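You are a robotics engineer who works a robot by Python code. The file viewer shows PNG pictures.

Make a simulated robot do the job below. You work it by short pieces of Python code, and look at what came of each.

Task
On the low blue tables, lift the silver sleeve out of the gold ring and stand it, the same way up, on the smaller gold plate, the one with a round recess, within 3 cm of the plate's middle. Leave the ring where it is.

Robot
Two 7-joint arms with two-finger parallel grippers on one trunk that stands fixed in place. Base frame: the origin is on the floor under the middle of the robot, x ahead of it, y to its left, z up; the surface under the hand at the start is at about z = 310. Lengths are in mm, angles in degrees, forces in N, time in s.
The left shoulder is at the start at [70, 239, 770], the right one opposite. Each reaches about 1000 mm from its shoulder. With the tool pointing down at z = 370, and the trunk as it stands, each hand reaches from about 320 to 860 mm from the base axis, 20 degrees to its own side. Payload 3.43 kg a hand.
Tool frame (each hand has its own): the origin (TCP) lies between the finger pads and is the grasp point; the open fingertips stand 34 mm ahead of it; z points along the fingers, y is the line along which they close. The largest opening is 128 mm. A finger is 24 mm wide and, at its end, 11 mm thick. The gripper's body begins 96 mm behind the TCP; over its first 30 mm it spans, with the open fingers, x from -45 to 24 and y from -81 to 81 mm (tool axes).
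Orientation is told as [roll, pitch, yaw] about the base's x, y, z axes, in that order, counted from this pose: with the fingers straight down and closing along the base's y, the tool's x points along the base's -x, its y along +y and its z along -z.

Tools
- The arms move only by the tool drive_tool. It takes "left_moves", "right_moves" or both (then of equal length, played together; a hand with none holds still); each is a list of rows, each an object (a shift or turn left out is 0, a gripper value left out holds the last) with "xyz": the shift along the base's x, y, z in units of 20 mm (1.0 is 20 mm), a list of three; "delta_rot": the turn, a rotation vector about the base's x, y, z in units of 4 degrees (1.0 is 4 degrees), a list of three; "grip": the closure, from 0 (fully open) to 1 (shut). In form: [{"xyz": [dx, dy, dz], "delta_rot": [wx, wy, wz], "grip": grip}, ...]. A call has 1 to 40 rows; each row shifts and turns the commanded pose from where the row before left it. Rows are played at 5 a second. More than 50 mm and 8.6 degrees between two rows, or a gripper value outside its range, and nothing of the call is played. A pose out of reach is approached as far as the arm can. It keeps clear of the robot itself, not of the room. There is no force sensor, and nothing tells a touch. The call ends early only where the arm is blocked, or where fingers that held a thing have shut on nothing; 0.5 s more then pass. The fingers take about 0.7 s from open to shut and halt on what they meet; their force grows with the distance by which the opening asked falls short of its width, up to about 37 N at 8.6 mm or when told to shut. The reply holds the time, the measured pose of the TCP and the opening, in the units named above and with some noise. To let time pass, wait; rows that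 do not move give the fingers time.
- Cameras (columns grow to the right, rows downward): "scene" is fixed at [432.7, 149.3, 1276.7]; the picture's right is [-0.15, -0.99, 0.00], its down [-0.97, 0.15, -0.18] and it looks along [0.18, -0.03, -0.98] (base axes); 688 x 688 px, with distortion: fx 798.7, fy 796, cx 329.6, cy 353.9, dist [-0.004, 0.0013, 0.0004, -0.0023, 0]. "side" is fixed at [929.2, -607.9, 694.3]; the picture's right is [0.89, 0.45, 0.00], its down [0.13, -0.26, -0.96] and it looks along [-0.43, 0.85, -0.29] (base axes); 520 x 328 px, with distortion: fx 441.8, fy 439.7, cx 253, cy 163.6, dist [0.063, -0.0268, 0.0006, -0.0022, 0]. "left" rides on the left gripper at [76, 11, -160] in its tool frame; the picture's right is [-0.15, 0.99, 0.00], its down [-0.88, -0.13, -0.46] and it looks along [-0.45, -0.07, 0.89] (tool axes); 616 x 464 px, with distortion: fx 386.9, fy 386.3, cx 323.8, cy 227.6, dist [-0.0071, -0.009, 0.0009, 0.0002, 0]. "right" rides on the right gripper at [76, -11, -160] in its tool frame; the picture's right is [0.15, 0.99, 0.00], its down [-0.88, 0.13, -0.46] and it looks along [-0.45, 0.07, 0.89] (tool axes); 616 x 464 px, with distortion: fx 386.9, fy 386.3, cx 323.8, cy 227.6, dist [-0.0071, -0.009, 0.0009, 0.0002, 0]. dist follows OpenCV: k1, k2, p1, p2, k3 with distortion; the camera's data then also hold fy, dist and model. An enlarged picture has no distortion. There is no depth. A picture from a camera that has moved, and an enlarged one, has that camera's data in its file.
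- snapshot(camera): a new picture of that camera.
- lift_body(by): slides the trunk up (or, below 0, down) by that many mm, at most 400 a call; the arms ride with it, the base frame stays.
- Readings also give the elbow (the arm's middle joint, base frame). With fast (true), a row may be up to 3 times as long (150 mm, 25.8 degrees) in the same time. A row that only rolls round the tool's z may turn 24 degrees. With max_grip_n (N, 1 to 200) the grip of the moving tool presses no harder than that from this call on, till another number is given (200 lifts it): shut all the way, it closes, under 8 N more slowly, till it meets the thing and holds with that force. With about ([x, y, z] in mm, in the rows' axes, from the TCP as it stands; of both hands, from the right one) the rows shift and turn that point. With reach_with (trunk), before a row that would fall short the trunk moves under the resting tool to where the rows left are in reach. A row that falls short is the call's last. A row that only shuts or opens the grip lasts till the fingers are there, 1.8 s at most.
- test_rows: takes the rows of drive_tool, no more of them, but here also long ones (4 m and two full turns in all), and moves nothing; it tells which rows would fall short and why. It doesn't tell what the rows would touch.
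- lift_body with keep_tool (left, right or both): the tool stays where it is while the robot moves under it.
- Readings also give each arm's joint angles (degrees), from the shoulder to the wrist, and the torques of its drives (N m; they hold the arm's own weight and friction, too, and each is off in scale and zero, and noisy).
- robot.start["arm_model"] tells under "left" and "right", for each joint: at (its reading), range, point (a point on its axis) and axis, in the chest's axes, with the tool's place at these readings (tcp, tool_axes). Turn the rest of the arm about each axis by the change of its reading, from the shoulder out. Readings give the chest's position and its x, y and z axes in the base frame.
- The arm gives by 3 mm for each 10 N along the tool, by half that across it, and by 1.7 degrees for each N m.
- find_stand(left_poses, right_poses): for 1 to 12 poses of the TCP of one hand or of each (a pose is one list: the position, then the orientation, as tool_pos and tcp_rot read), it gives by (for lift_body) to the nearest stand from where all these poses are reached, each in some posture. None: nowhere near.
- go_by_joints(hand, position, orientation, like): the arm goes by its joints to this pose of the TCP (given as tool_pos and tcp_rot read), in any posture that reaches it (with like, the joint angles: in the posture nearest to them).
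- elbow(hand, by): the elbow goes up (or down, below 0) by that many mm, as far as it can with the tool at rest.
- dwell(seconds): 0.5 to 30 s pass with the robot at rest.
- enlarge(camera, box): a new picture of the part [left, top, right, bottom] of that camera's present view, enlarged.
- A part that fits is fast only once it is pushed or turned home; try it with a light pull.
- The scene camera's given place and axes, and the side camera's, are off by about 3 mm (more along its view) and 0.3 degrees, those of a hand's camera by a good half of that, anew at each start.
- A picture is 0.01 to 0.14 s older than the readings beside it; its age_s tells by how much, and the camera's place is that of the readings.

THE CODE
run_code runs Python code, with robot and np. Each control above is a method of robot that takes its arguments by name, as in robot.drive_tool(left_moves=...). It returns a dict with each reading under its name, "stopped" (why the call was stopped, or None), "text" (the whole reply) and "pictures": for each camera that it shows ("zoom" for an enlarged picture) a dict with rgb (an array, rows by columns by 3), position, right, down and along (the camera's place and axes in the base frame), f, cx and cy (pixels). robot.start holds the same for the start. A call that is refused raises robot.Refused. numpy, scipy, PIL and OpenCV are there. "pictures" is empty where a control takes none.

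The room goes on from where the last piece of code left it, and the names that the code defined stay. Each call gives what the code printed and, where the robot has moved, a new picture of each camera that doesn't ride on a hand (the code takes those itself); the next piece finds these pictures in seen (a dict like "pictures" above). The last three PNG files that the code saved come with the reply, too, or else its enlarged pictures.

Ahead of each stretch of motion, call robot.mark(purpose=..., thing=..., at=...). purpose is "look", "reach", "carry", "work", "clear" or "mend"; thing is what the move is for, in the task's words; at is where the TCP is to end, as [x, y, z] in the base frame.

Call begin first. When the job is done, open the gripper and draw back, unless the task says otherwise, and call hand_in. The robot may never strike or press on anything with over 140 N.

Request:
begin()

```text
The code runs in /workdir/runs/start0.
clock: 0.0
left_tool_pos: [658.5, 345.1, 641.6]
left_tcp_rot: [-0.1, 0.1, 0.0]
left_opening: 128.0
left_joint angles: [82.2, 43.7, -58.6, 86.9, 82.1, -115.3, 39.8]
left_joint torques: [27.15, 1.46, 7.96, 1.25, 0.13, 0.05, -0.03]
left_elbow: [397.4, 514.8, 741.4]
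right_tool_pos: [713.5, -108.5, 588.3]
right_tcp_rot: [-0.1, 0.0, -0.1]
right_opening: 128.1
right_joint angles: [77.0, 14.8, -54.6, 73.2, 66.4, -115.5, 48.9]
right_joint torques: [42.72, -1.71, 4.28, 5.57, 0.05, -0.02, -0.07]
right_elbow: [483.6, -323.5, 694.3]
trunk travel left (down, up): [-250.0, 690.0]
chest position: [4.2, 0.4, 768.7]
chest axes: [[1.0, 0.0, -0.0049], [0.0, 1.0, -0.001], [0.0049, 0.001, 1.0]]
at 0 s; pictures: scene, side
```

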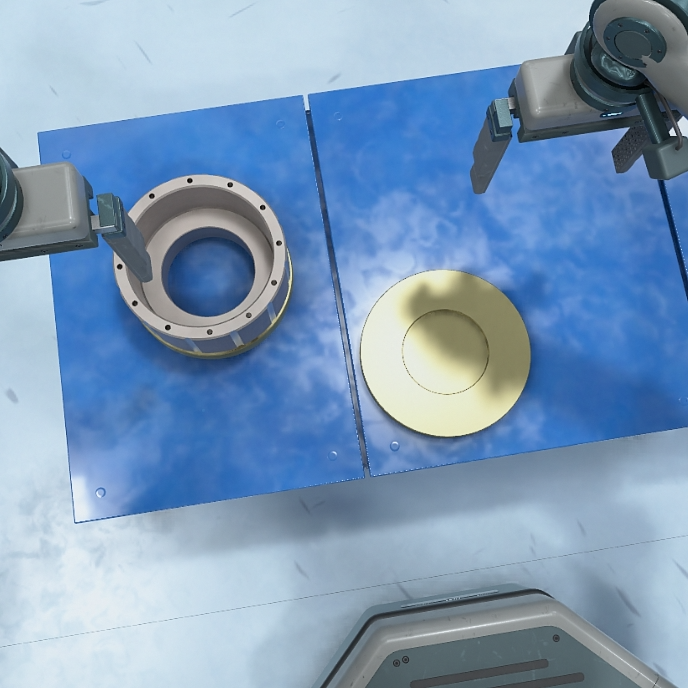

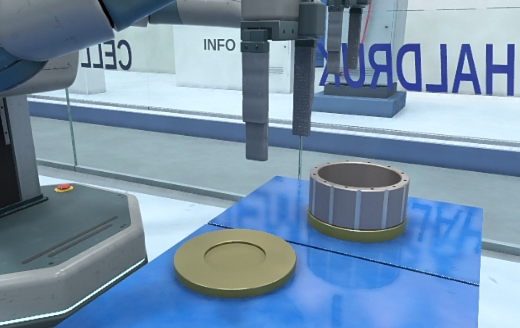

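```python
from PIL import Image
print(robot.start.keys())
print(robot.start['arm_model'])
def save(p,name):
    Image.fromarray(np.asarray(p['rgb']).astype(np.uint8)).save(name)
z1=robot.enlarge(camera='scene',box=[95,155,315,375])['pictures']['zoom']
z2=robot.enlarge(camera='side',box=[290,140,430,260])['pictures']['zoom']
z3=robot.enlarge(camera='side',box=[160,205,310,315])['pictures']['zoom']
for z in (z1,z2,z3): print({k:(v if k!='rgb' else v.shape) for k,v in z.items()})
save(z1,'z1.png');save(z2,'z2.png');save(z3,'z3.png')
```

```text
dict_keys(['stopped', 'text', 'clock', 'left_tool_pos', 'left_tcp_rot', 'left_opening', 'left_joint angles', 'left_joint torques', 'left_elbow', 'right_tool_pos', 'right_tcp_rot', 'right_opening', 'right_joint angles', 'right_joint torques', 'right_elbow', 'trunk travel left (down, up)', 'chest position', 'chest axes', 'pictures', 'arm_model'])
{'left': {'at': [82.16, 43.7, -58.59, 86.86, 82.06, -115.31, 39.77], 'range': [[-66.0, 170.0], [-23.0, 147.0], [-147.0, 147.0], [2.0, 144.0], [-164.0, 164.0], [-115.0, 115.0], [-172.0, 172.0]], 'point': [[66.2, 162.6, 0.8], [66.2, 238.7, 0.9], [158.3, 327.5, -11.2], [394.6, 514.6, -25.2], [491.2, 475.9, 17.5], [649.5, 343.4, 116.5], [649.9, 343.5, 61.5]], 'axis': [[0.0, -1.0, -0.001], [0.1316, -0.001, 0.9913], [-0.7166, -0.691, 0.0944], [0.2447, -0.3759, -0.8938], [-0.6914, 0.5787, -0.4327], [-0.6395, -0.7688, -0.0063], [-0.0085, -0.0011, 1.0]], 'slides': [False, False, False, False, False, False, False], 'tcp': [651.5, 343.7, -119.5], 'tool_axes': [[-1.0, -0.0003, -0.0085], [-0.0003, 1.0, 0.0011], [0.0085, 0.0011, -1.0]]}, 'right': {'at': [77.01, 14.79, -54.65, 73.18, 66.41, -115.45, 48.93], 'range': [[-66.0, 170.0], [-23.0, 147.0], [-147.0, 147.0], [2.0, 144.0], [-164.0, 164.0], [-115.0, 115.0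], [-172.0, 172.0]], 'point': [[66.2, -164.0, 0.5], [66.2, -240.2, 0.5], [187.5, -273.0, -26.9], [481.1, -323.7, -73.8], [570.9, -265.9, -38.5], [705.8, -110.1, 61.2], [706.3, -110.1, 6.2]], 'axis': [[0.0, -1.0, -0.001], [-0.22, 0.0009, -0.9755], [0.9432, -0.2551, -0.213], [0.0353, -0.5602, 0.8276], [0.5893, 0.6805, 0.4355], [0.7539, -0.657, 0.0066], [0.0091, 0.0005, -1.0]], 'slides': [False, False, False, False, False, False, False], 'tcp': [707.9, -110.0, -174.8], 'tool_axes': [[-1.0, 0.0, -0.0091], [0.0, 1.0, 0.0005], [0.0091, 0.0005, -1.0]]}}
{'position': array([ 432.7,  149.3, 1276.7]), 'right': array([-0.1521, -0.9884,  0.    ]), 'down': array([-0.9717,  0.1495, -0.183 ]), 'along': array([ 0.1809, -0.0278, -0.9831]), 'f': 2488.1, 'cx': 731.2, 'cy': 621.8, 'age_s': 0.034, 'rgb': (688, 688, 3)}
{'position': array([ 929.2, -607.9,  694.3]), 'right': array([0.8913, 0.4534, 0.    ]), 'down': array([ 0.1324, -0.2603, -0.9564]), 'along': array([-0.4337,  0.8524, -0.292 ]), 'f': 1203.6, 'cx': -29.9, 'cy': 64.4, 'age_s': 0.027, 'rgb': (327, 520, 3)}
{'position': array([ 929.2, -607.9,  694.3]), 'right': array([0.8913, 0.4534, 0.    ]), 'down': array([ 0.1324, -0.2603, -0.9564]), 'along': array([-0.4337,  0.8524, -0.292 ]), 'f': 1320.7, 'cx': 313.1, 'cy': -123.8, 'age_s': 0.027, 'rgb': (327, 520, 3)}
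at 0 s; pictures: z1.png, z2.png, z3.png
```

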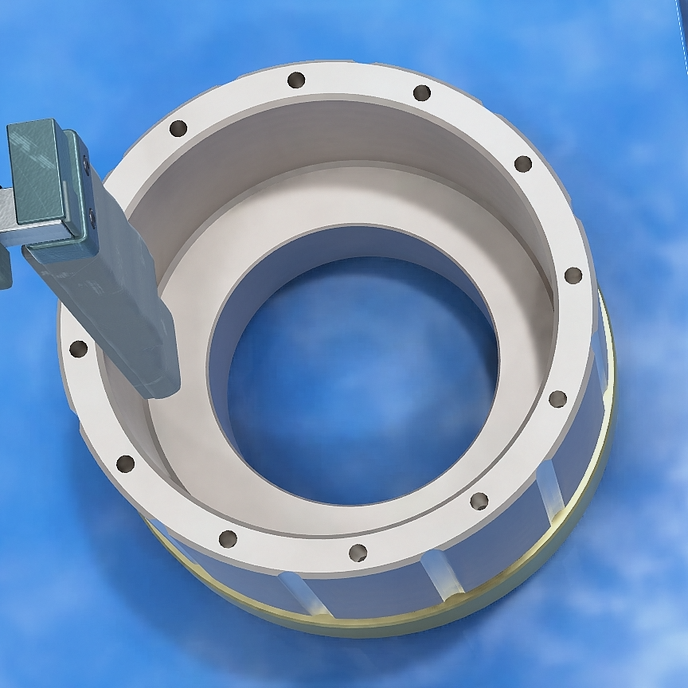

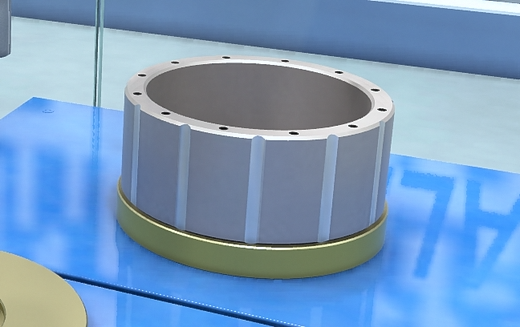

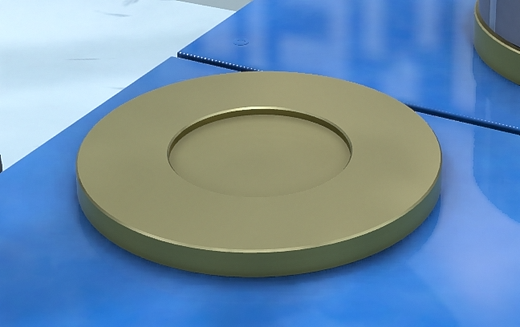

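```python
pl=robot.snapshot(camera='left')['pictures']['left']
pr=robot.snapshot(camera='right')['pictures']['right']
for z in (pl,pr): print({k:(v if k!='rgb' else v.shape) for k,v in z.items()})
save(pl,'pl.png');save(pr,'pr.png')
z4=robot.enlarge(camera='scene',box=[340,245,560,465])['pictures']['zoom'];save(z4,'z4.png')
print({k:(v if k!='rgb' else v.shape) for k,v in z4.items()})
print({k:(v if k!='rgb' else v.shape) for k,v in robot.start['pictures']['scene'].items()})
```

```text
{'position': array([581.3, 353.9, 802.3]), 'right': array([ 0.1464,  0.9892, -0.0013]), 'down': array([ 0.8818, -0.13  ,  0.4535]), 'along': array([ 0.4484, -0.0675, -0.8913]), 'f': 386.9, 'cx': 323.8, 'cy': 227.6, 'fy': 386.3, 'dist': array([-0.0071, -0.009 ,  0.0009,  0.0002,  0.    ]), 'model': 'radial', 'age_s': 0.037, 'rgb': (464, 616, 3)}
{'position': array([ 636.9, -120.4,  746.7]), 'right': array([-1.476e-01,  9.890e-01, -5.000e-04]), 'down': array([0.881 , 0.1318, 0.4544]), 'along': array([ 0.4495,  0.0666, -0.8908]), 'f': 386.9, 'cx': 323.8, 'cy': 227.6, 'fy': 386.3, 'dist': array([-0.0071, -0.009 ,  0.0009,  0.0002,  0.    ]), 'model': 'radial', 'age_s': 0.025, 'rgb': (464, 616, 3)}
{'position': array([ 432.7,  149.3, 1276.7]), 'right': array([-0.1521, -0.9884,  0.    ]), 'down': array([-0.9717,  0.1495, -0.183 ]), 'along': array([ 0.1809, -0.0278, -0.9831]), 'f': 2485.3, 'cx': -31.6, 'cy': 340.5, 'age_s': 0.034, 'rgb': (688, 688, 3)}
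{'position': array([ 432.7,  149.3, 1276.7]), 'right': array([-0.1521, -0.9884,  0.    ]), 'down': array([-0.9717,  0.1495, -0.183 ]), 'along': array([ 0.1809, -0.0278, -0.9831]), 'f': 798.7, 'cx': 329.6, 'cy': 353.9, 'fy': 796.0, 'dist': array([-0.004 ,  0.0013,  0.0004, -0.0023,  0.    ]), 'model': 'radial', 'age_s': 0.034, 'rgb': (688, 688, 3)}
at 0 s; pictures: pl.png, pr.png, z4.png
```

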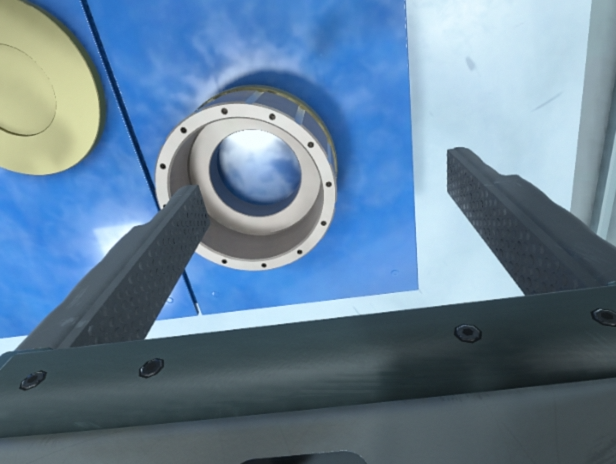

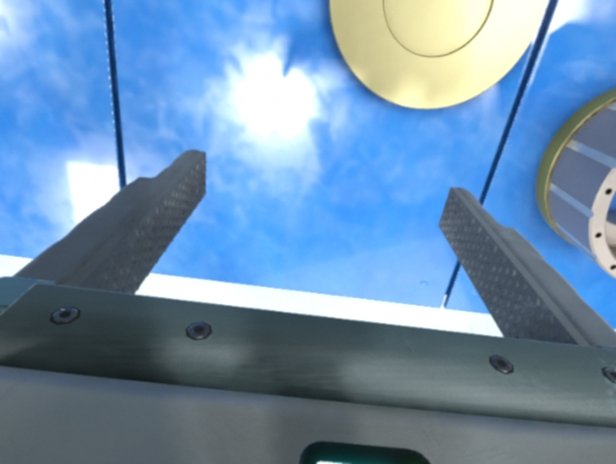

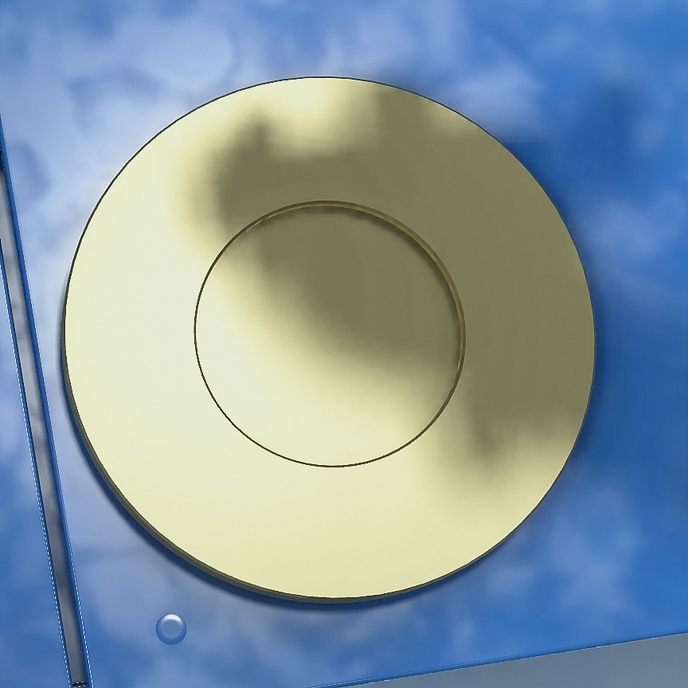

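```python
import cv2
from scipy.optimize import least_squares
def proj(c,P):
    P=np.atleast_2d(P)-c['position']
    x=P@c['right'];y=P@c['down'];z=P@c['along']
    x=x/z;y=y/z
    if 'dist' in c:
        k1,k2,p1,p2,k3=c['dist'];r2=x*x+y*y;k=1+k1*r2+k2*r2*r2
        x,y=x*k+2*p1*x*y+p2*(r2+2*x*x),y*k+p1*(r2+2*y*y)+2*p2*x*y
    return np.c_[c['f']*x+c['cx'],c.get('fy',c['f'])*y+c['cy']]
def ray(c,uv):
    uv=np.atleast_2d(np.array(uv,float))
    K=np.array([[c['f'],0,c['cx']],[0,c.get('fy',c['f']),c['cy']],[0,0,1]])
    n=cv2.undistortPoints(uv.reshape(-1,1,2),K,np.array(c.get('dist',np.zeros(5)))).reshape(-1,2)
    d=n[:,:1]*c['right']+n[:,1:]*c['down']+c['along']
    return d/np.linalg.norm(d,axis=1)[:,None]
def onz(c,uv,z):
    d=ray(c,uv);return c['position']+d*((z-c['position'][2])/d[:,2])[:,None]
def fitc(P):
    A=np.c_[2*P[:,:2],np.ones(len(P))];s=np.linalg.lstsq(A,(P[:,:2]**2).sum(1),rcond=None)[0]
    r=np.sqrt(s[2]+s[0]**2+s[1]**2);return s[0],s[1],r,np.std(np.linalg.norm(P[:,:2]-s[:2],axis=1))
zl=robot.enlarge(camera='left',box=[130,70,370,280])['pictures']['zoom'];save(zl,'zl.png')
print({k:(v if k!='rgb' else v.shape) for k,v in zl.items()})
h1=[(296,80),(422,93),(523,164),(573,275),(558,399),(479,501),(358,553),(228,539),(126,464),(78,349),(178,129)]
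hl=[(224,111.5),(272,116.5),(310.5,144.5),(329,184),(323.5,223),(299,252),(263.5,265),(224.5,261),(163,166),(184,130)]
h2=[(168,113),(223,128),(294,132),(353,126),(383,110),(376,90),(341,73),(286,62),(226,59),(174,63),(141,75),(137,93.5)]
for z in range(390,450,5):
    print(z,np.round(fitc(onz(z1,h1,z)),1),np.round(fitc(onz(pl,hl,z)),1),np.round(fitc(onz(z2,h2,z)),1))
z5=robot.enlarge(camera='side',box=[300,195,380,245])['pictures']['zoom'];save(z5,'z5.png')
z6=robot.enlarge(camera='scene',box=[190,260,305,375])['pictures']['zoom'];save(z6,'z6.png')
```

```text
{'position': array([581.3, 353.9, 802.3]), 'right': array([ 0.1464,  0.9892, -0.0013]), 'down': array([ 0.8818, -0.13  ,  0.4535]), 'along': array([ 0.4484, -0.0675, -0.8913]), 'f': 845.3, 'cx': 470.3, 'cy': 347.1, 'age_s': 0.037, 'rgb': (462, 616, 3)}
390 [7.342e+02 2.549e+02 9.240e+01 1.000e-01] [7.346e+02 2.406e+02 9.550e+01 2.000e-01] [717.8 317.5  96.    1.8]
395 [7.325e+02 2.543e+02 9.190e+01 1.000e-01] [7.327e+02 2.420e+02 9.440e+01 2.000e-01] [721.3 302.3  94.4   1.7]
400 [7.308e+02 2.537e+02 9.140e+01 1.000e-01] [7.308e+02 2.434e+02 9.320e+01 2.000e-01] [724.7 287.1  92.8   1.7]
405 [7.291e+02 2.531e+02 9.090e+01 1.000e-01] [7.290e+02 2.448e+02 9.200e+01 2.000e-01] [728.2 271.9  91.2   1.7]
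410 [7.274e+02 2.525e+02 9.030e+01 1.000e-01] [7.271e+02 2.461e+02 9.090e+01 2.000e-01] [731.7 256.7  89.7   1.7]
415 [7.257e+02 2.519e+02 8.980e+01 1.000e-01] [7.253e+02 2.475e+02 8.970e+01 2.000e-01] [735.2 241.5  88.1   1.6]
420 [7.240e+02 2.513e+02 8.930e+01 1.000e-01] [7.234e+02 2.489e+02 8.860e+01 2.000e-01] [738.6 226.2  86.5   1.6]
425 [7.223e+02 2.507e+02 8.880e+01 1.000e-01] [7.215e+02 2.503e+02 8.740e+01 2.000e-01] [742.1 211.   84.9   1.6]
430 [7.206e+02 2.501e+02 8.830e+01 1.000e-01] [7.197e+02 2.516e+02 8.620e+01 2.000e-01] [745.6 195.8  83.4   1.5]
435 [7.189e+02 2.495e+02 8.770e+01 1.000e-01] [7.178e+02 2.530e+02 8.510e+01 2.000e-01] [749.1 180.6  81.8   1.5]
440 [7.172e+02 2.489e+02 8.720e+01 1.000e-01] [7.160e+02 2.544e+02 8.390e+01 2.000e-01] [752.5 165.4  80.2   1.5]
445 [7.155e+02 2.483e+02 8.670e+01 1.000e-01] [7.141e+02 2.557e+02 8.280e+01 2.000e-01] [756.  150.2  78.6   1.5]
at 0 s; pictures: zl.png, z5.png, z6.png
```

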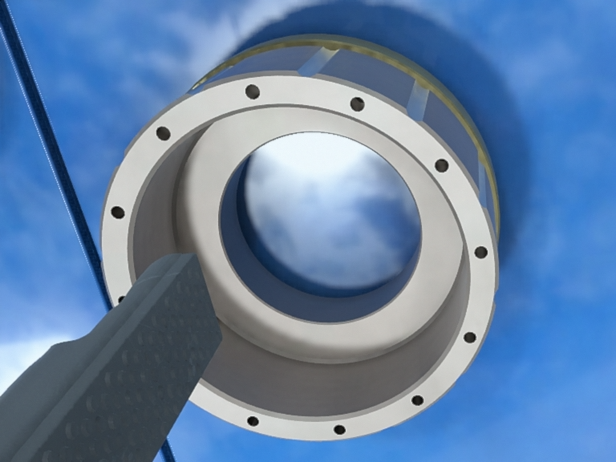

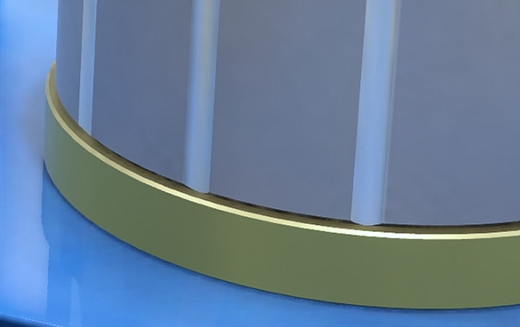

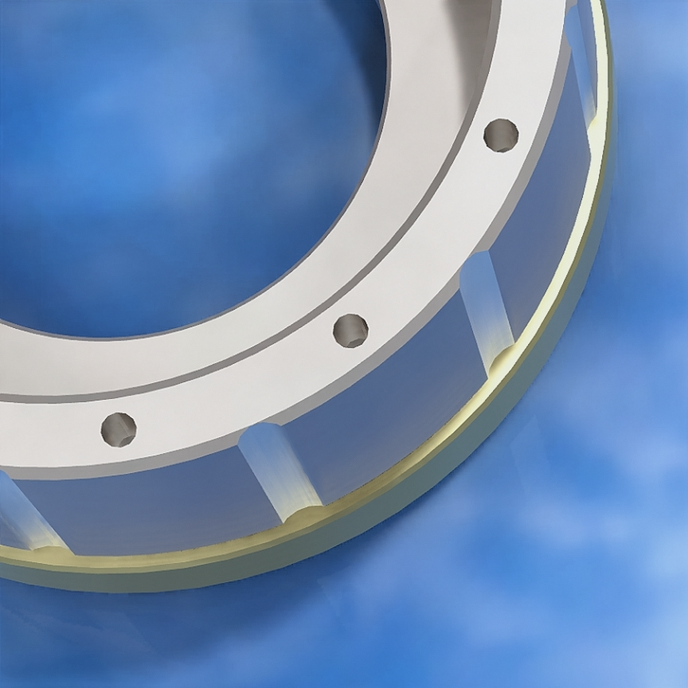

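```python
ZT=413
for nm,c,pts in [('outer z1',z1,[(330,61),(597,280),(340,579),(59,330),(530,137),(150,518)]),
 ('inner z1',z1,[(330,100),(553,300),(340,535),(101,330),(500,180),(200,501)]),
 ('outer zl',zl,[(300,76),(498,250),(330,440),(101,240)]),('inner zl',zl,[(300,107),(465,250),(320,413),(133,240)])]:
    print(nm,np.round(fitc(onz(c,pts,ZT)),1))
print('holes',fitc(onz(z1,h1,ZT)),fitc(onz(pl,hl,ZT)))
fl=[(355,224),(499,365),(355,507),(206,365),(255,261),(460,462),(455,262)]
bot=[(365,257),(228,390),(270,295),(460,292),(250,460)]
fll=[(315,131),(422,235),(320,323),(219,222)]
for z in range(300,380,5):
    print(z,np.round(fitc(onz(z1,fl,z)),1),np.round(fitc(onz(zl,fll,z)),1),np.round(fitc(onz(z1,bot,z)),1))
pt=[(320,77),(595,340),(335,598),(65,335),(140,152),(518,157),(520,522),(145,521)]
pr_=[(322,201),(465,335),(333,467),(194,333)]
p3=[(260,71),(441,160),(260,251),(78,160),(140,92),(400,214),(140,226)]
p3r=[(260,107),(353,150),(260,198),(167,152)]
pR=[(331,15),(350,67),(420,108),(490,86),(530,45)]
for z in range(310,345,3):
    print(z,np.round(fitc(onz(z4,pt,z)),1),np.round(fitc(onz(z4,pr_,z)),1),np.round(fitc(onz(z3,p3,z)),1),np.round(fitc(onz(z3,p3r,z)),1),np.round(fitc(onz(pr,pR,z)),1))
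```

```text
outer z1 [7.254e+02 2.510e+02 9.770e+01 4.000e-01]
inner z1 [7.254e+02 2.524e+02 8.150e+01 6.000e-01]
outer zl [726.2 247.6  97.1   0.8]
inner zl [7.242e+02 2.476e+02 8.140e+01 5.000e-01]
holes (np.float64(726.3954098418958), np.float64(252.1478657931509), np.float64(90.03531566434417), np.float64(0.08808205751155146)) (np.float64(726.0017758792127), np.float64(246.95754685992438), np.float64(90.18049513816429), np.float64(0.2279620415530056))
300 [7.413e+02 2.578e+02 5.990e+01 3.000e-01] [7.410e+02 2.354e+02 6.290e+01 1.000e-01] [7.316e+02 2.544e+02 5.500e+01 2.000e-01]
305 [7.397e+02 2.573e+02 5.960e+01 3.000e-01] [7.394e+02 2.366e+02 6.230e+01 1.000e-01] [7.301e+02 2.539e+02 5.470e+01 2.000e-01]
310 [7.381e+02 2.567e+02 5.930e+01 3.000e-01] [7.378e+02 2.378e+02 6.170e+01 1.000e-01] [7.285e+02 2.533e+02 5.450e+01 2.000e-01]
315 [7.365e+02 2.562e+02 5.900e+01 3.000e-01] [7.362e+02 2.390e+02 6.100e+01 1.000e-01] [7.270e+02 2.528e+02 5.420e+01 2.000e-01]
320 [7.349e+02 2.556e+02 5.870e+01 3.000e-01] [7.346e+02 2.402e+02 6.040e+01 1.000e-01] [7.255e+02 2.523e+02 5.390e+01 2.000e-01]
325 [7.334e+02 2.551e+02 5.840e+01 3.000e-01] [7.330e+02 2.413e+02 5.980e+01 1.000e-01] [7.239e+02 2.517e+02 5.360e+01 2.000e-01]
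330 [7.318e+02 2.545e+02 5.810e+01 3.000e-01] [7.314e+02 2.425e+02 5.920e+01 1.000e-01] [7.224e+02 2.512e+02 5.330e+01 2.000e-01]
335 [7.302e+02 2.540e+02 5.780e+01 3.000e-01] [7.298e+02 2.437e+02 5.850e+01 1.000e-01] [7.209e+02 2.506e+02 5.300e+01 2.000e-01]
340 [7.286e+02 2.534e+02 5.750e+01 3.000e-01] [7.283e+02 2.449e+02 5.790e+01 1.000e-01] [7.194e+02 2.501e+02 5.280e+01 2.000e-01]
345 [7.270e+02 2.528e+02 5.720e+01 3.000e-01] [7.267e+02 2.461e+02 5.730e+01 1.000e-01] [7.178e+02 2.496e+02 5.250e+01 2.000e-01]
350 [7.255e+02 2.523e+02 5.680e+01 3.000e-01] [7.251e+02 2.472e+02 5.670e+01 1.000e-01] [7.163e+02 2.490e+02 5.220e+01 2.000e-01]
355 [7.239e+02 2.517e+02 5.650e+01 3.000e-01] [7.235e+02 2.484e+02 5.600e+01 1.000e-01] [7.148e+02 2.485e+02 5.190e+01 2.000e-01]
360 [7.223e+02 2.512e+02 5.620e+01 3.000e-01] [7.219e+02 2.496e+02 5.540e+01 1.000e-01] [7.132e+02 2.480e+02 5.160e+01 2.000e-01]
365 [7.207e+02 2.506e+02 5.590e+01 3.000e-01] [7.203e+02 2.508e+02 5.480e+01 1.000e-01] [7.117e+02 2.474e+02 5.140e+01 2.000e-01]
370 [7.191e+02 2.501e+02 5.560e+01 3.000e-01] [7.187e+02 2.519e+02 5.410e+01 1.000e-01] [7.102e+02 2.469e+02 5.110e+01 2.000e-01]
375 [7.176e+02 2.495e+02 5.530e+01 3.000e-01] [7.171e+02 2.531e+02 5.350e+01 1.000e-01] [7.086e+02 2.463e+02 5.080e+01 2.000e-01]
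310 [ 5.921e+02 -1.990e+01  1.049e+02  3.000e-01] [592.  -19.8  53.6   0. ] [581.5   6.1 107.3   1.6] [5.824e+02 4.300e+00 5.500e+01 1.000e-01] [588.4 -13.8 107.5   0.6]
313 [ 5.916e+02 -1.940e+01  1.046e+02  3.000e-01] [591.5 -19.3  53.4   0. ] [584.2   1.3 106.5   1.6] [ 5.852e+02 -5.000e-01  5.460e+01  1.000e-01] [588.7 -14.5 106.8   0.6]
316 [ 5.911e+02 -1.890e+01  1.043e+02  3.000e-01] [591.  -18.7  53.3   0. ] [587.   -3.5 105.7   1.6] [ 5.879e+02 -5.300e+00  5.420e+01  1.000e-01] [ 5.89e+02 -1.53e+01  1.06e+02  5.00e-01]
319 [ 5.906e+02 -1.840e+01  1.040e+02  3.000e-01] [590.5 -18.2  53.1   0. ] [589.7  -8.3 104.8   1.6] [ 5.906e+02 -1.000e+01  5.370e+01  1.000e-01] [ 5.894e+02 -1.600e+01  1.053e+02  5.000e-01]
322 [ 5.901e+02 -1.780e+01  1.036e+02  3.000e-01] [590.  -17.7  52.9   0. ] [592.4 -13.1 104.    1.5] [ 5.933e+02 -1.480e+01  5.330e+01  1.000e-01] [ 5.897e+02 -1.670e+01  1.046e+02  5.000e-01]
325 [ 5.896e+02 -1.730e+01  1.033e+02  3.000e-01] [589.5 -17.2  52.8   0. ] [595.1 -17.9 103.2   1.5] [ 5.96e+02 -1.96e+01  5.29e+01  1.00e-01] [ 5.900e+02 -1.750e+01  1.038e+02  5.000e-01]
328 [ 5.891e+02 -1.680e+01  1.030e+02  3.000e-01] [589.  -16.7  52.6   0. ] [597.8 -22.7 102.3   1.5] [ 5.987e+02 -2.440e+01  5.250e+01  1.000e-01] [ 5.904e+02 -1.820e+01  1.031e+02  5.000e-01]
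331 [ 5.886e+02 -1.630e+01  1.027e+02  3.000e-01] [588.5 -16.1  52.4   0. ] [600.5 -27.5 101.5   1.5] [ 6.014e+02 -2.920e+01  5.200e+01  1.000e-01] [ 5.907e+02 -1.890e+01  1.023e+02  5.000e-01]
334 [ 5.881e+02 -1.570e+01  1.023e+02  3.000e-01] [588.  -15.6  52.3   0. ] [603.2 -32.3 100.6   1.5] [ 6.041e+02 -3.390e+01  5.160e+01  1.000e-01] [ 5.910e+02 -1.970e+01  1.016e+02  5.000e-01]
337 [ 5.876e+02 -1.520e+01  1.020e+02  3.000e-01] [587.5 -15.1  52.1   0. ] [606.  -37.   99.8   1.5] [ 6.068e+02 -3.870e+01  5.120e+01  1.000e-01] [ 5.914e+02 -2.040e+01  1.009e+02  5.000e-01]
340 [ 5.871e+02 -1.470e+01  1.017e+02  3.000e-01] [587.  -14.6  52.    0. ] [608.7 -41.8  99.    1.5] [ 6.095e+02 -4.350e+01  5.070e+01  1.000e-01] [ 5.917e+02 -2.110e+01  1.001e+02  5.000e-01]
343 [ 5.866e+02 -1.420e+01  1.013e+02  3.000e-01] [586.5 -14.   51.8   0. ] [611.4 -46.6  98.1   1.5] [ 6.122e+02 -4.830e+01  5.030e+01  1.000e-01] [ 5.92e+02 -2.19e+01  9.94e+01  5.00e-01]
at 0 s; pictures: none, as the robot has not moved
```

```python
def circ(cx,cy,r,z,n=180):
    a=np.linspace(0,2*np.pi,n);return np.c_[cx+r*np.cos(a),cy+r*np.sin(a),np.full(n,z)]
def draw(c,curves,name,s=2):
    im=cv2.resize(np.asarray(c['rgb']).astype(np.uint8),None,fx=s,fy=s,interpolation=cv2.INTER_CUBIC)
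    for P,col in curves:
        for u,v in (proj(c,P)+.5)*s-.5: cv2.circle(im,(int(round(u)),int(round(v))),1,col,-1)
    Image.fromarray(im).save(name)
cs=fitc(onz(z2,h2,412));print(cs)
def zcyl(c,uv,cx,cy,r):
    d=ray(c,uv)[0];o=c['position']-[cx,cy,0]
    a=d[0]**2+d[1]**2;b=2*(o[:2]@d[:2]);cc=o[:2]@o[:2]-r*r
    t=(-b-np.sqrt(b*b-4*a*cc))/2/a;return o[2]+t*d[2]
print('sleeve wall bottom',zcyl(z2,(270,245),cs[0],cs[1],97.5),'ring top',zcyl(z2,(260,251),cs[0],cs[1],102),'ring bottom',zcyl(z2,(260,278),cs[0],cs[1],102))
cp=fitc(onz(z3,p3,325));print('plate bottom',zcyl(z3,(260,277),cp[0],cp[1],104))
draw(z2,[(circ(cs[0],cs[1],97.5,412),(255,0,0)),(circ(cs[0],cs[1],102,328),(0,255,0)),(circ(cs[0],cs[1],102,306),(255,0,255))],'o.png')
C=np.array([726.,249.]);T=np.array([590,-17.5])
for a in (0,-20,-40,-60,30,60,90):
    u=np.array([-np.sin(np.radians(a)),np.cos(np.radians(a))])*89.5
    L=[[*(C+u),390,0,0,a],[*(C+u),450,0,0,a],[*(T+u),450,0,0,a],[*(T+u),400,0,0,a]]
    R=[[*(C-u),390,0,0,a],[*(C-u),450,0,0,a],[*(T-u),450,0,0,a],[*(T-u),400,0,0,a]]
    L=np.array(L).tolist();R=np.array(R).tolist()
    print(a,'L',robot.find_stand(left_poses=L)['text'],'| R',robot.find_stand(right_poses=R)['text'])
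```

```text
(np.float64(733.0771878440362), np.float64(250.57515068204452), np.float64(89.03549836942591), np.float64(1.6459677653890423))
sleeve wall bottom 333.08215892218897 ring top 330.3083071769189 ring bottom 309.9093412699092
plate bottom 309.53806962677237
0 L by: -100.0 | R by: None
-20 L by: -100.0 | R by: None
-40 L by: -100.0 | R by: None
-60 L by: None | R by: None
30 L by: -100.0 | R by: None
60 L by: 0.0 | R by: None
90 L by: 0.0 | R by: None
at 0 s; pictures: scene, side, o.png
```

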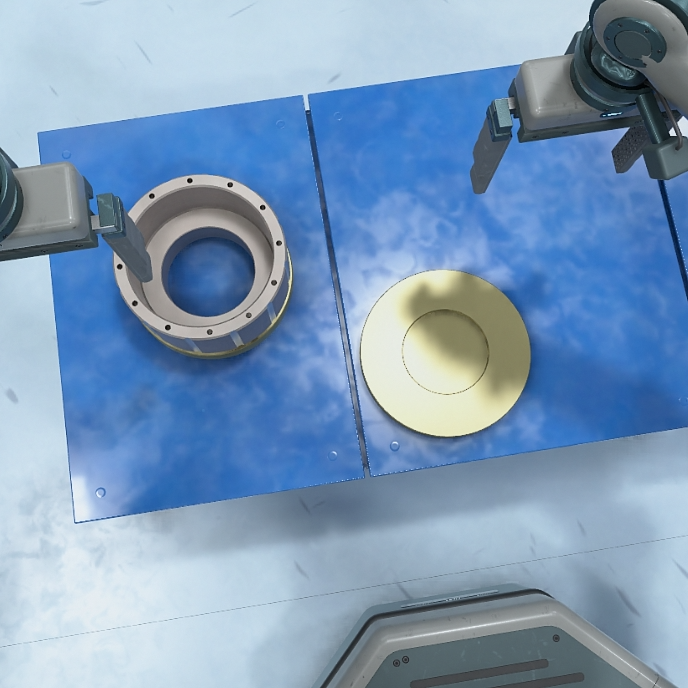

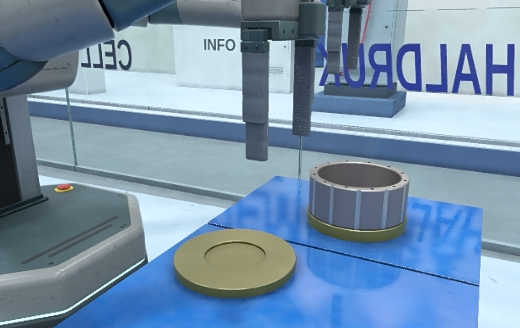

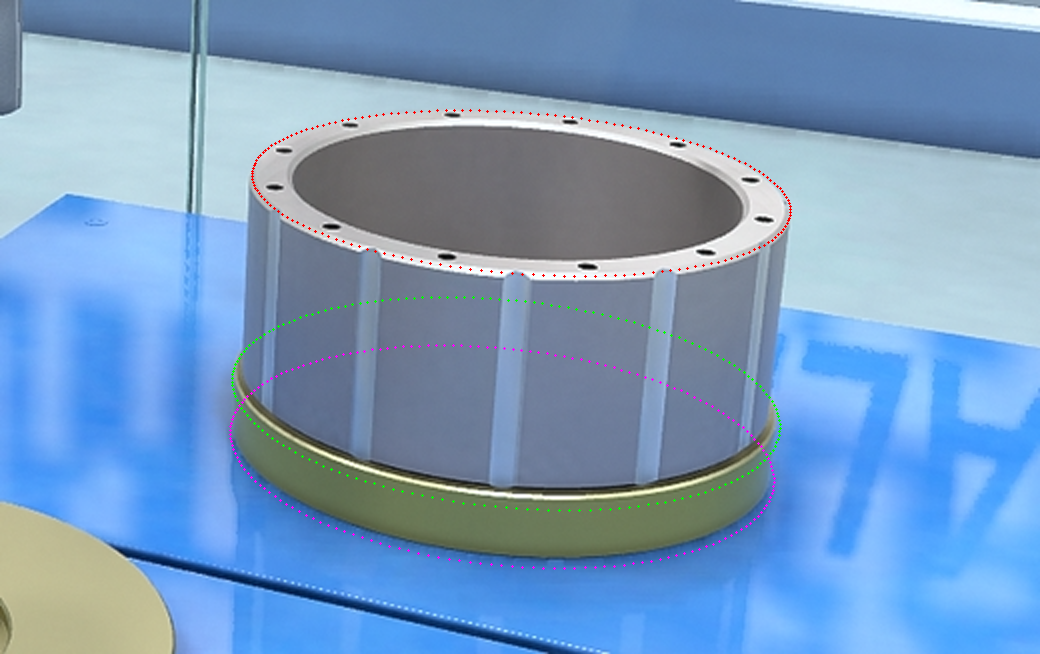

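```python
from scipy.spatial.transform import Rotation as Rot
H=onz(z1,h1,ZT);c0=fitc(H)
print('hole a',np.round(np.degrees(np.arctan2(H[:,1]-c0[1],H[:,0]-c0[0]))-90,1))
def rows(dps,drs=None,gs=None):
    out=[]
    for i,d in enumerate(dps):
        r={'xyz':(np.array(d)/20).tolist()}
        if drs is not None: r['delta_rot']=(np.array(drs[i])/4).tolist()
        if gs is not None: r['grip']=float(gs[i])
        out.append(r)
    return out
p0=np.array(robot.start['left_tool_pos'])
for a in (45,60,75,90):
    u=np.array([-np.sin(np.radians(a)),np.cos(np.radians(a))])*89.5
    W=np.array([p0,[*(C+u),475],[*(C+u),389],[*(C+u),445],[*(T+u),445],[*(T+u),396]])
    r=robot.test_rows(left_moves=rows(np.diff(W,axis=0),[[0,0,a]]+[[0,0,0]]*4))
    print(a,r['text'])
```

```text
hole a [-8.990e+01 -1.200e+02 -1.499e+02 -1.798e+02 -2.099e+02 -2.399e+02
 -2.699e+02  6.010e+01  3.020e+01  1.000e-01 -5.980e+01]
45 every row is in reach
60 every row is in reach
75 every row is in reach
90 left hand would fall short: row 5 (row 5: joint 3, 7 at its end (1 is at the shoulder); short by 14.0 mm and 1.0 degrees; another posture of the arm reaches the last pose; with reach_with the robot looks for a place from which the rows are in reach)
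at 0 s; pictures: scene, side
```

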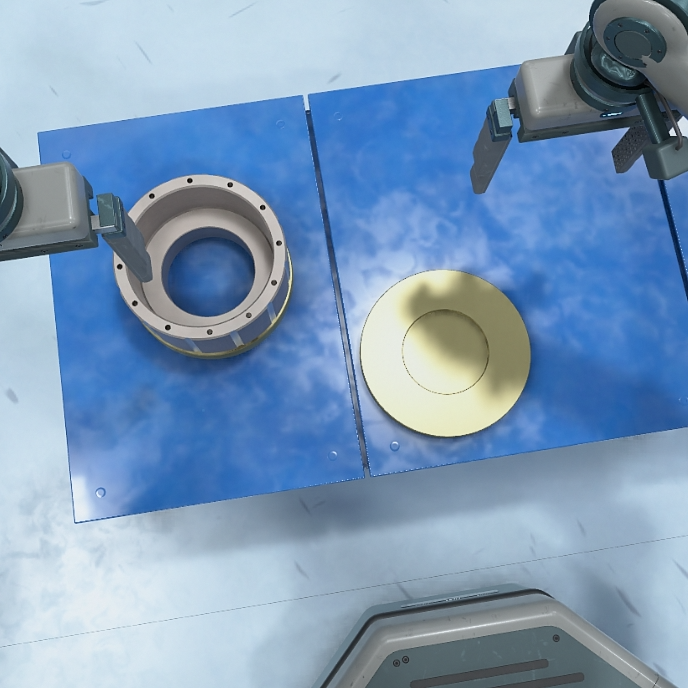

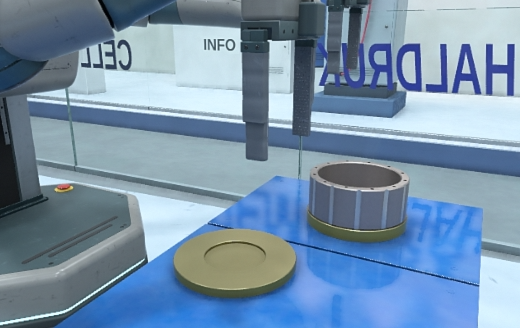

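```python
def ease(n):
    s=(1-np.cos(np.linspace(0,np.pi,n+1)))/2;return np.diff(s),s[1:]
A=60;U=np.array([-np.sin(np.radians(A)),np.cos(np.radians(A))])
G=C+89.5*U
robot.mark(purpose='reach',thing='silver sleeve',at=[float(G[0]),float(G[1]),389.])
w,s=ease(12)
d=np.array([*G,475])-p0
r=robot.drive_tool(left_moves=rows(w[:,None]*d,w[:,None]*np.array([0,0,A]),s*0.6))
print(r['text']);r_pre=r
p2=robot.snapshot(camera='left')['pictures']['left'];save(p2,'p2.png')
print({k:(v if k!='rgb' else v.shape) for k,v in p2.items()})
draw(p2,[(circ(*C,97.5,413),(255,0,0)),(circ(*C,81.5,413),(255,0,0)),(circ(*C,57,348),(0,255,0)),(circ(*C,90,413,13),(255,255,0))],'o.png')
```

```text
clock: 3.6
left_tool_pos: [647.6, 292.8, 477.8]
left_tcp_rot: [0.3, 0.2, 60.0]
left_opening: 51.8
left_joint angles: [73.9, 43.7, -73.1, 92.5, 78.6, -96.0, 106.4]
left_joint torques: [26.79, 2.68, 9.32, 1.57, 0.18, -0.06, 0.07]
left_elbow: [392.3, 515.0, 687.7]
right_tool_pos: [713.2, -108.8, 588.3]
right_tcp_rot: [-0.1, 0.1, -0.1]
right_opening: 128.1
right_joint angles: [77.0, 14.8, -54.7, 73.2, 66.4, -115.5, 48.9]
right_joint torques: [42.15, -1.7, 4.25, 5.52, 0.06, -0.02, -0.05]
right_elbow: [482.8, -322.5, 692.8]
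left joints allow a turn about the tool's z of: [280.0, -70.0]
trunk travel left (down, up): [-250.0, 690.0]
chest position: [3.8, -0.5, 769.0]
chest axes: [[1.0, 0.0, -0.0049], [0.0, 1.0, -0.0009], [0.0049, 0.0009, 1.0]]
{'position': array([599.8, 230.3, 637.3]), 'right': array([-0.7819,  0.6233,  0.0034]), 'down': array([0.5565, 0.6955, 0.4545]), 'along': array([ 0.281 ,  0.3573, -0.8908]), 'f': 386.9, 'cx': 323.8, 'cy': 227.6, 'fy': 386.3, 'dist': array([-0.0071, -0.009 ,  0.0009,  0.0002,  0.    ]), 'model': 'radial', 'age_s': 0.026, 'rgb': (464, 616, 3)}
at 4 s; pictures: scene, side, p2.png, o.png
```

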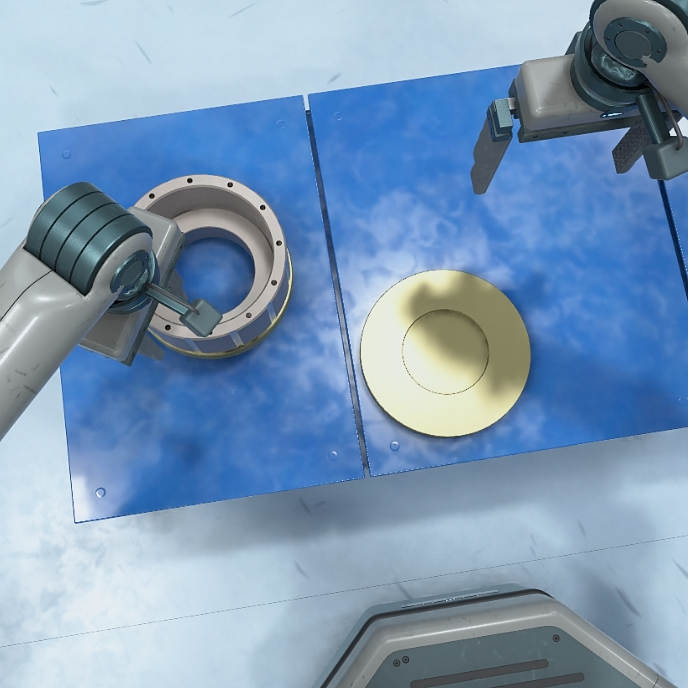

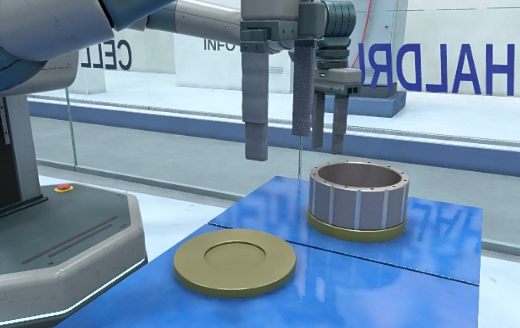

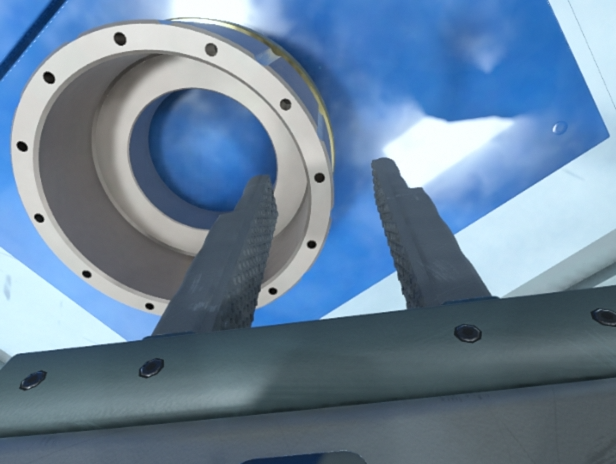

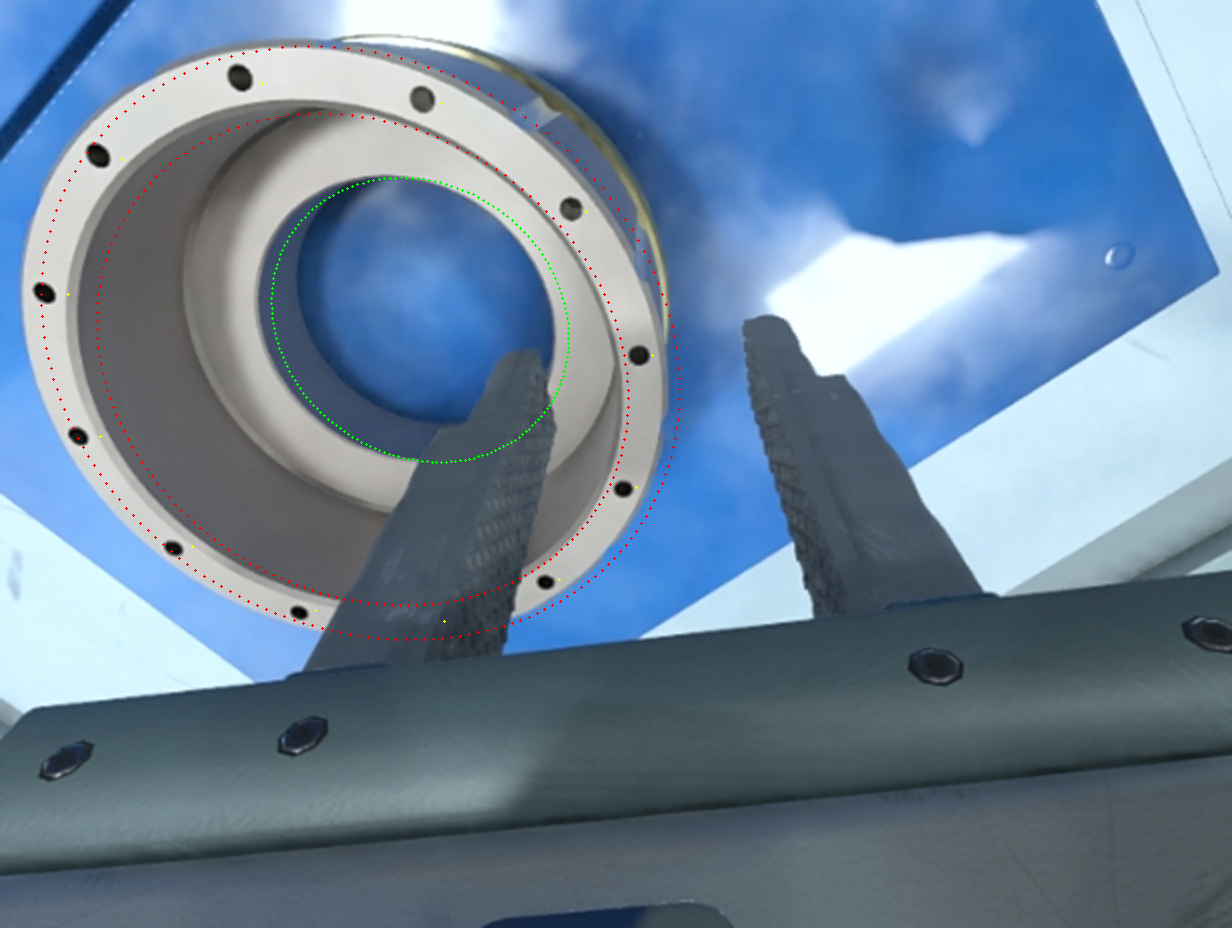

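```python
hp2=(np.array([(239,77),(422,99),(570,209),(638,355),(623,489),(545,582),(299,612),(173,548),(78,436),(44,293),(98,155)])+.5)/2-.5
for z in range(408,424,2):
    print(z,np.round(fitc(onz(p2,hp2,z)),1),np.round(fitc(onz(pl,hl,z)),1),np.round(fitc(onz(z1,h1,z)),1))
tp=np.array(r['left_tool_pos'])
tips=onz(p2,(np.array([(538,351),(744,321)])+.5)/2-.5,tp[2]-34)
V=np.array([U[1],-U[0]])
print('tips along U,V',(tips[:,:2]-tp[:2])@U,(tips[:,:2]-tp[:2])@V)
for i in range(3):
    q=robot.snapshot(camera='left');print(q['text'][:150],q['pictures']['left']['position'],q['pictures']['left']['along'])
zz=robot.enlarge(camera='side',box=[290,100,420,200])['pictures']['zoom']
F=[np.array([[*(tp[:2]+U*a+V*b),z] for z in np.arange(tp[2]-34,tp[2]+40,2)]) for a in(-26,26) for b in (-12,12)]
draw(zz,[(f,(255,0,0)) for f in F]+[(circ(729,245,97.5,414),(0,255,0))],'o.png')
zz2=robot.enlarge(camera='left',box=[220,120,450,290])['pictures']['zoom']
draw(zz2,[(f,(255,0,0)) for f in F],'o2.png')
```

```text
408 [7.333e+02 2.458e+02 9.340e+01 1.000e-01] [7.279e+02 2.456e+02 9.130e+01 2.000e-01] [7.281e+02 2.527e+02 9.060e+01 1.000e-01]
410 [7.321e+02 2.456e+02 9.250e+01 1.000e-01] [7.271e+02 2.461e+02 9.090e+01 2.000e-01] [7.274e+02 2.525e+02 9.030e+01 1.000e-01]
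412 [7.310e+02 2.455e+02 9.170e+01 1.000e-01] [7.264e+02 2.467e+02 9.040e+01 2.000e-01] [7.267e+02 2.523e+02 9.010e+01 1.000e-01]
414 [7.298e+02 2.454e+02 9.090e+01 1.000e-01] [7.256e+02 2.472e+02 8.990e+01 2.000e-01] [7.261e+02 2.520e+02 8.990e+01 1.000e-01]
416 [7.286e+02 2.452e+02 9.010e+01 1.000e-01] [7.249e+02 2.478e+02 8.950e+01 2.000e-01] [7.254e+02 2.518e+02 8.970e+01 1.000e-01]
418 [7.275e+02 2.451e+02 8.930e+01 1.000e-01] [7.241e+02 2.483e+02 8.900e+01 2.000e-01] [7.247e+02 2.516e+02 8.950e+01 1.000e-01]
420 [7.263e+02 2.450e+02 8.850e+01 1.000e-01] [7.234e+02 2.489e+02 8.860e+01 2.000e-01] [7.240e+02 2.513e+02 8.930e+01 1.000e-01]
422 [7.251e+02 2.448e+02 8.770e+01 1.000e-01] [7.227e+02 2.494e+02 8.810e+01 2.000e-01] [7.233e+02 2.511e+02 8.910e+01 1.000e-01]
tips along U,V [-27.88345206  26.37405045] [-15.21939493 -15.22180763]
taken [599.8 230.3 637.3] [ 0.281   0.3573 -0.8908]
taken [599.8 230.3 637.3] [ 0.281   0.3573 -0.8908]
taken [599.8 230.3 637.3] [ 0.281   0.3573 -0.8908]
at 4 s; pictures: o.png, o2.png
```

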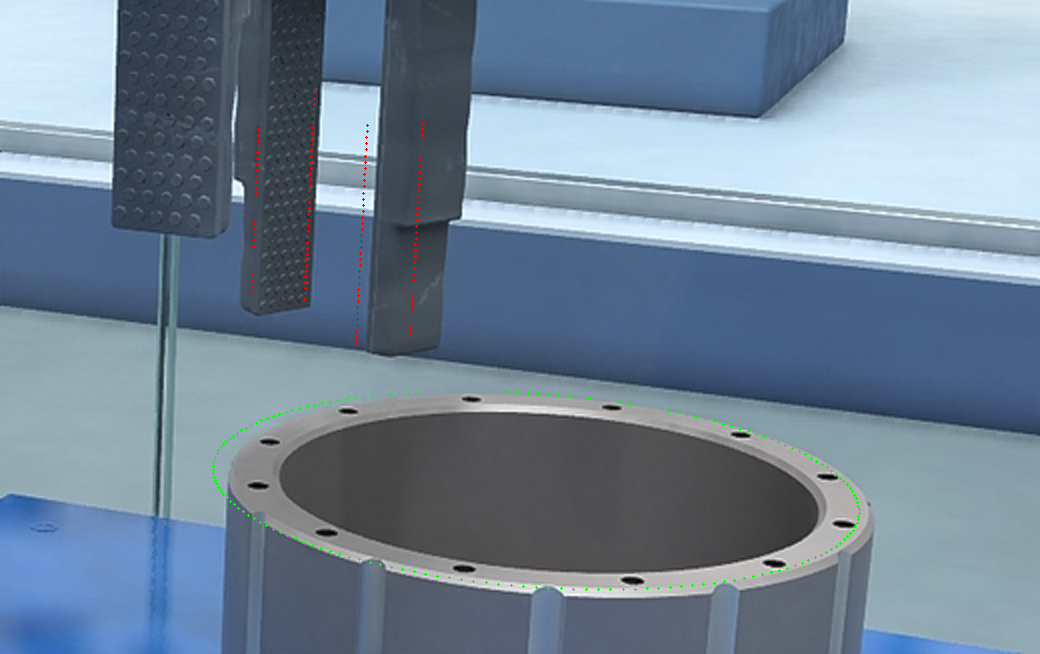

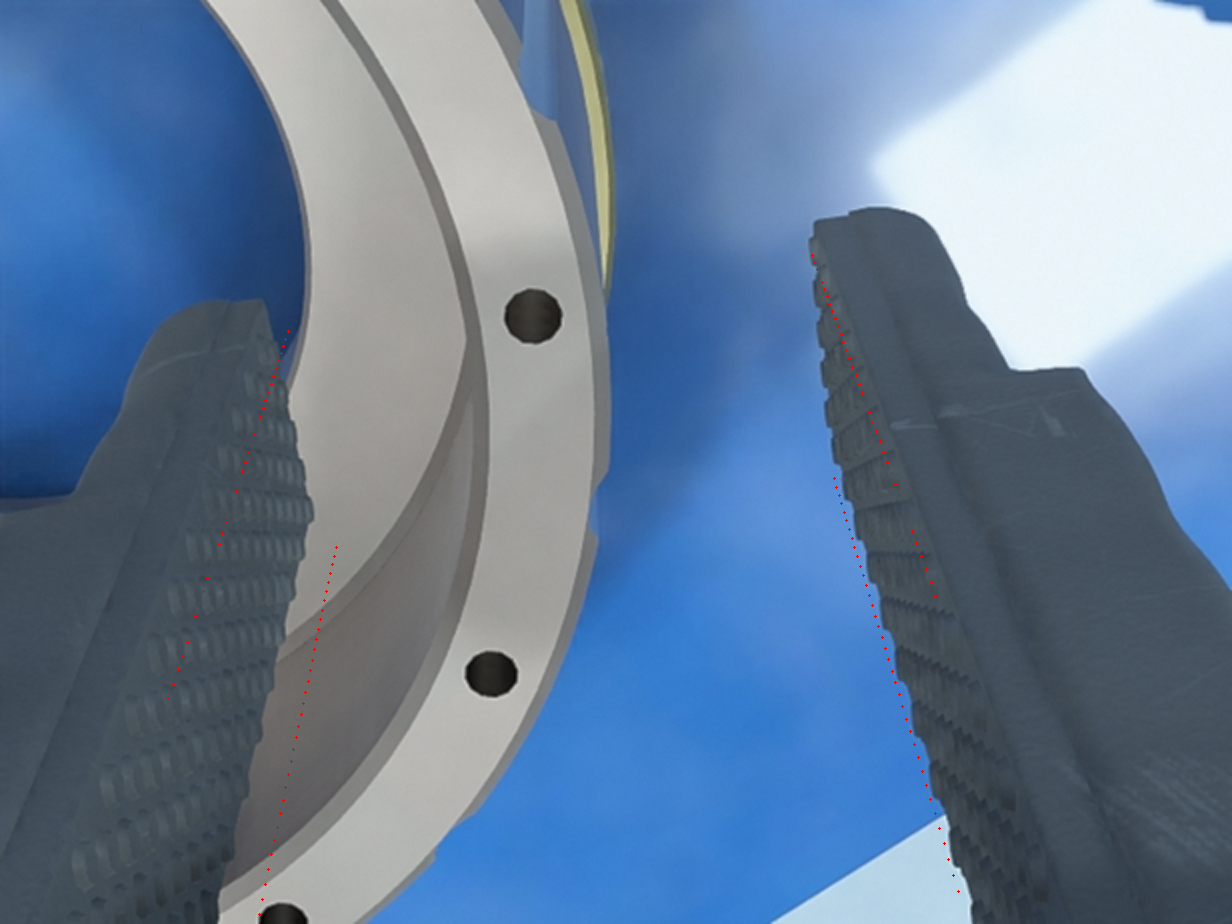

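```python
C=np.array([729.5,247.5]);G=C+89*U
robot.mark(purpose='reach',thing='silver sleeve',at=[float(G[0]),float(G[1]),390.])
w,s=ease(8)
d=np.array([*G,390.5])-np.array(r['left_tool_pos'])
r=robot.drive_tool(left_moves=rows(w[:,None]*d,None,0.6+s*0.12))
print(r['text']);r_dn=r
p3_=robot.snapshot(camera='left')['pictures']['left'];
draw(p3_,[(circ(*C,97.5,415),(255,0,0)),(circ(*C,81,415),(255,0,0)),(circ(*C,57,350),(0,255,0)),(circ(*C,90,415,13),(255,255,0))],'o.png')
```

```text
clock: 5.8
left_tool_pos: [651.6, 293.0, 389.7]
left_tcp_rot: [0.2, 0.3, 60.0]
left_opening: 37.7
left_joint angles: [67.6, 42.2, -75.7, 88.1, 73.7, -88.3, 104.0]
left_joint torques: [27.24, 3.91, 8.36, 1.72, 0.21, 0.17, 0.07]
left_elbow: [384.5, 503.6, 649.6]
right_tool_pos: [713.2, -109.0, 588.2]
right_tcp_rot: [-0.1, 0.1, -0.1]
right_opening: 128.1
right_joint angles: [77.0, 14.8, -54.7, 73.2, 66.4, -115.5, 48.9]
right_joint torques: [43.05, -2.32, 4.42, 5.25, 0.17, -0.09, -0.05]
right_elbow: [484.0, -325.3, 693.9]
left joints allow a turn about the tool's z of: [270.0, -70.0]
trunk travel left (down, up): [-250.0, 690.0]
chest position: [3.9, 0.4, 769.2]
chest axes: [[1.0, 0.0, -0.0048], [0.0, 1.0, -0.0008], [0.0048, 0.0008, 1.0]]
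at 6 s; pictures: scene, side, o.png
```

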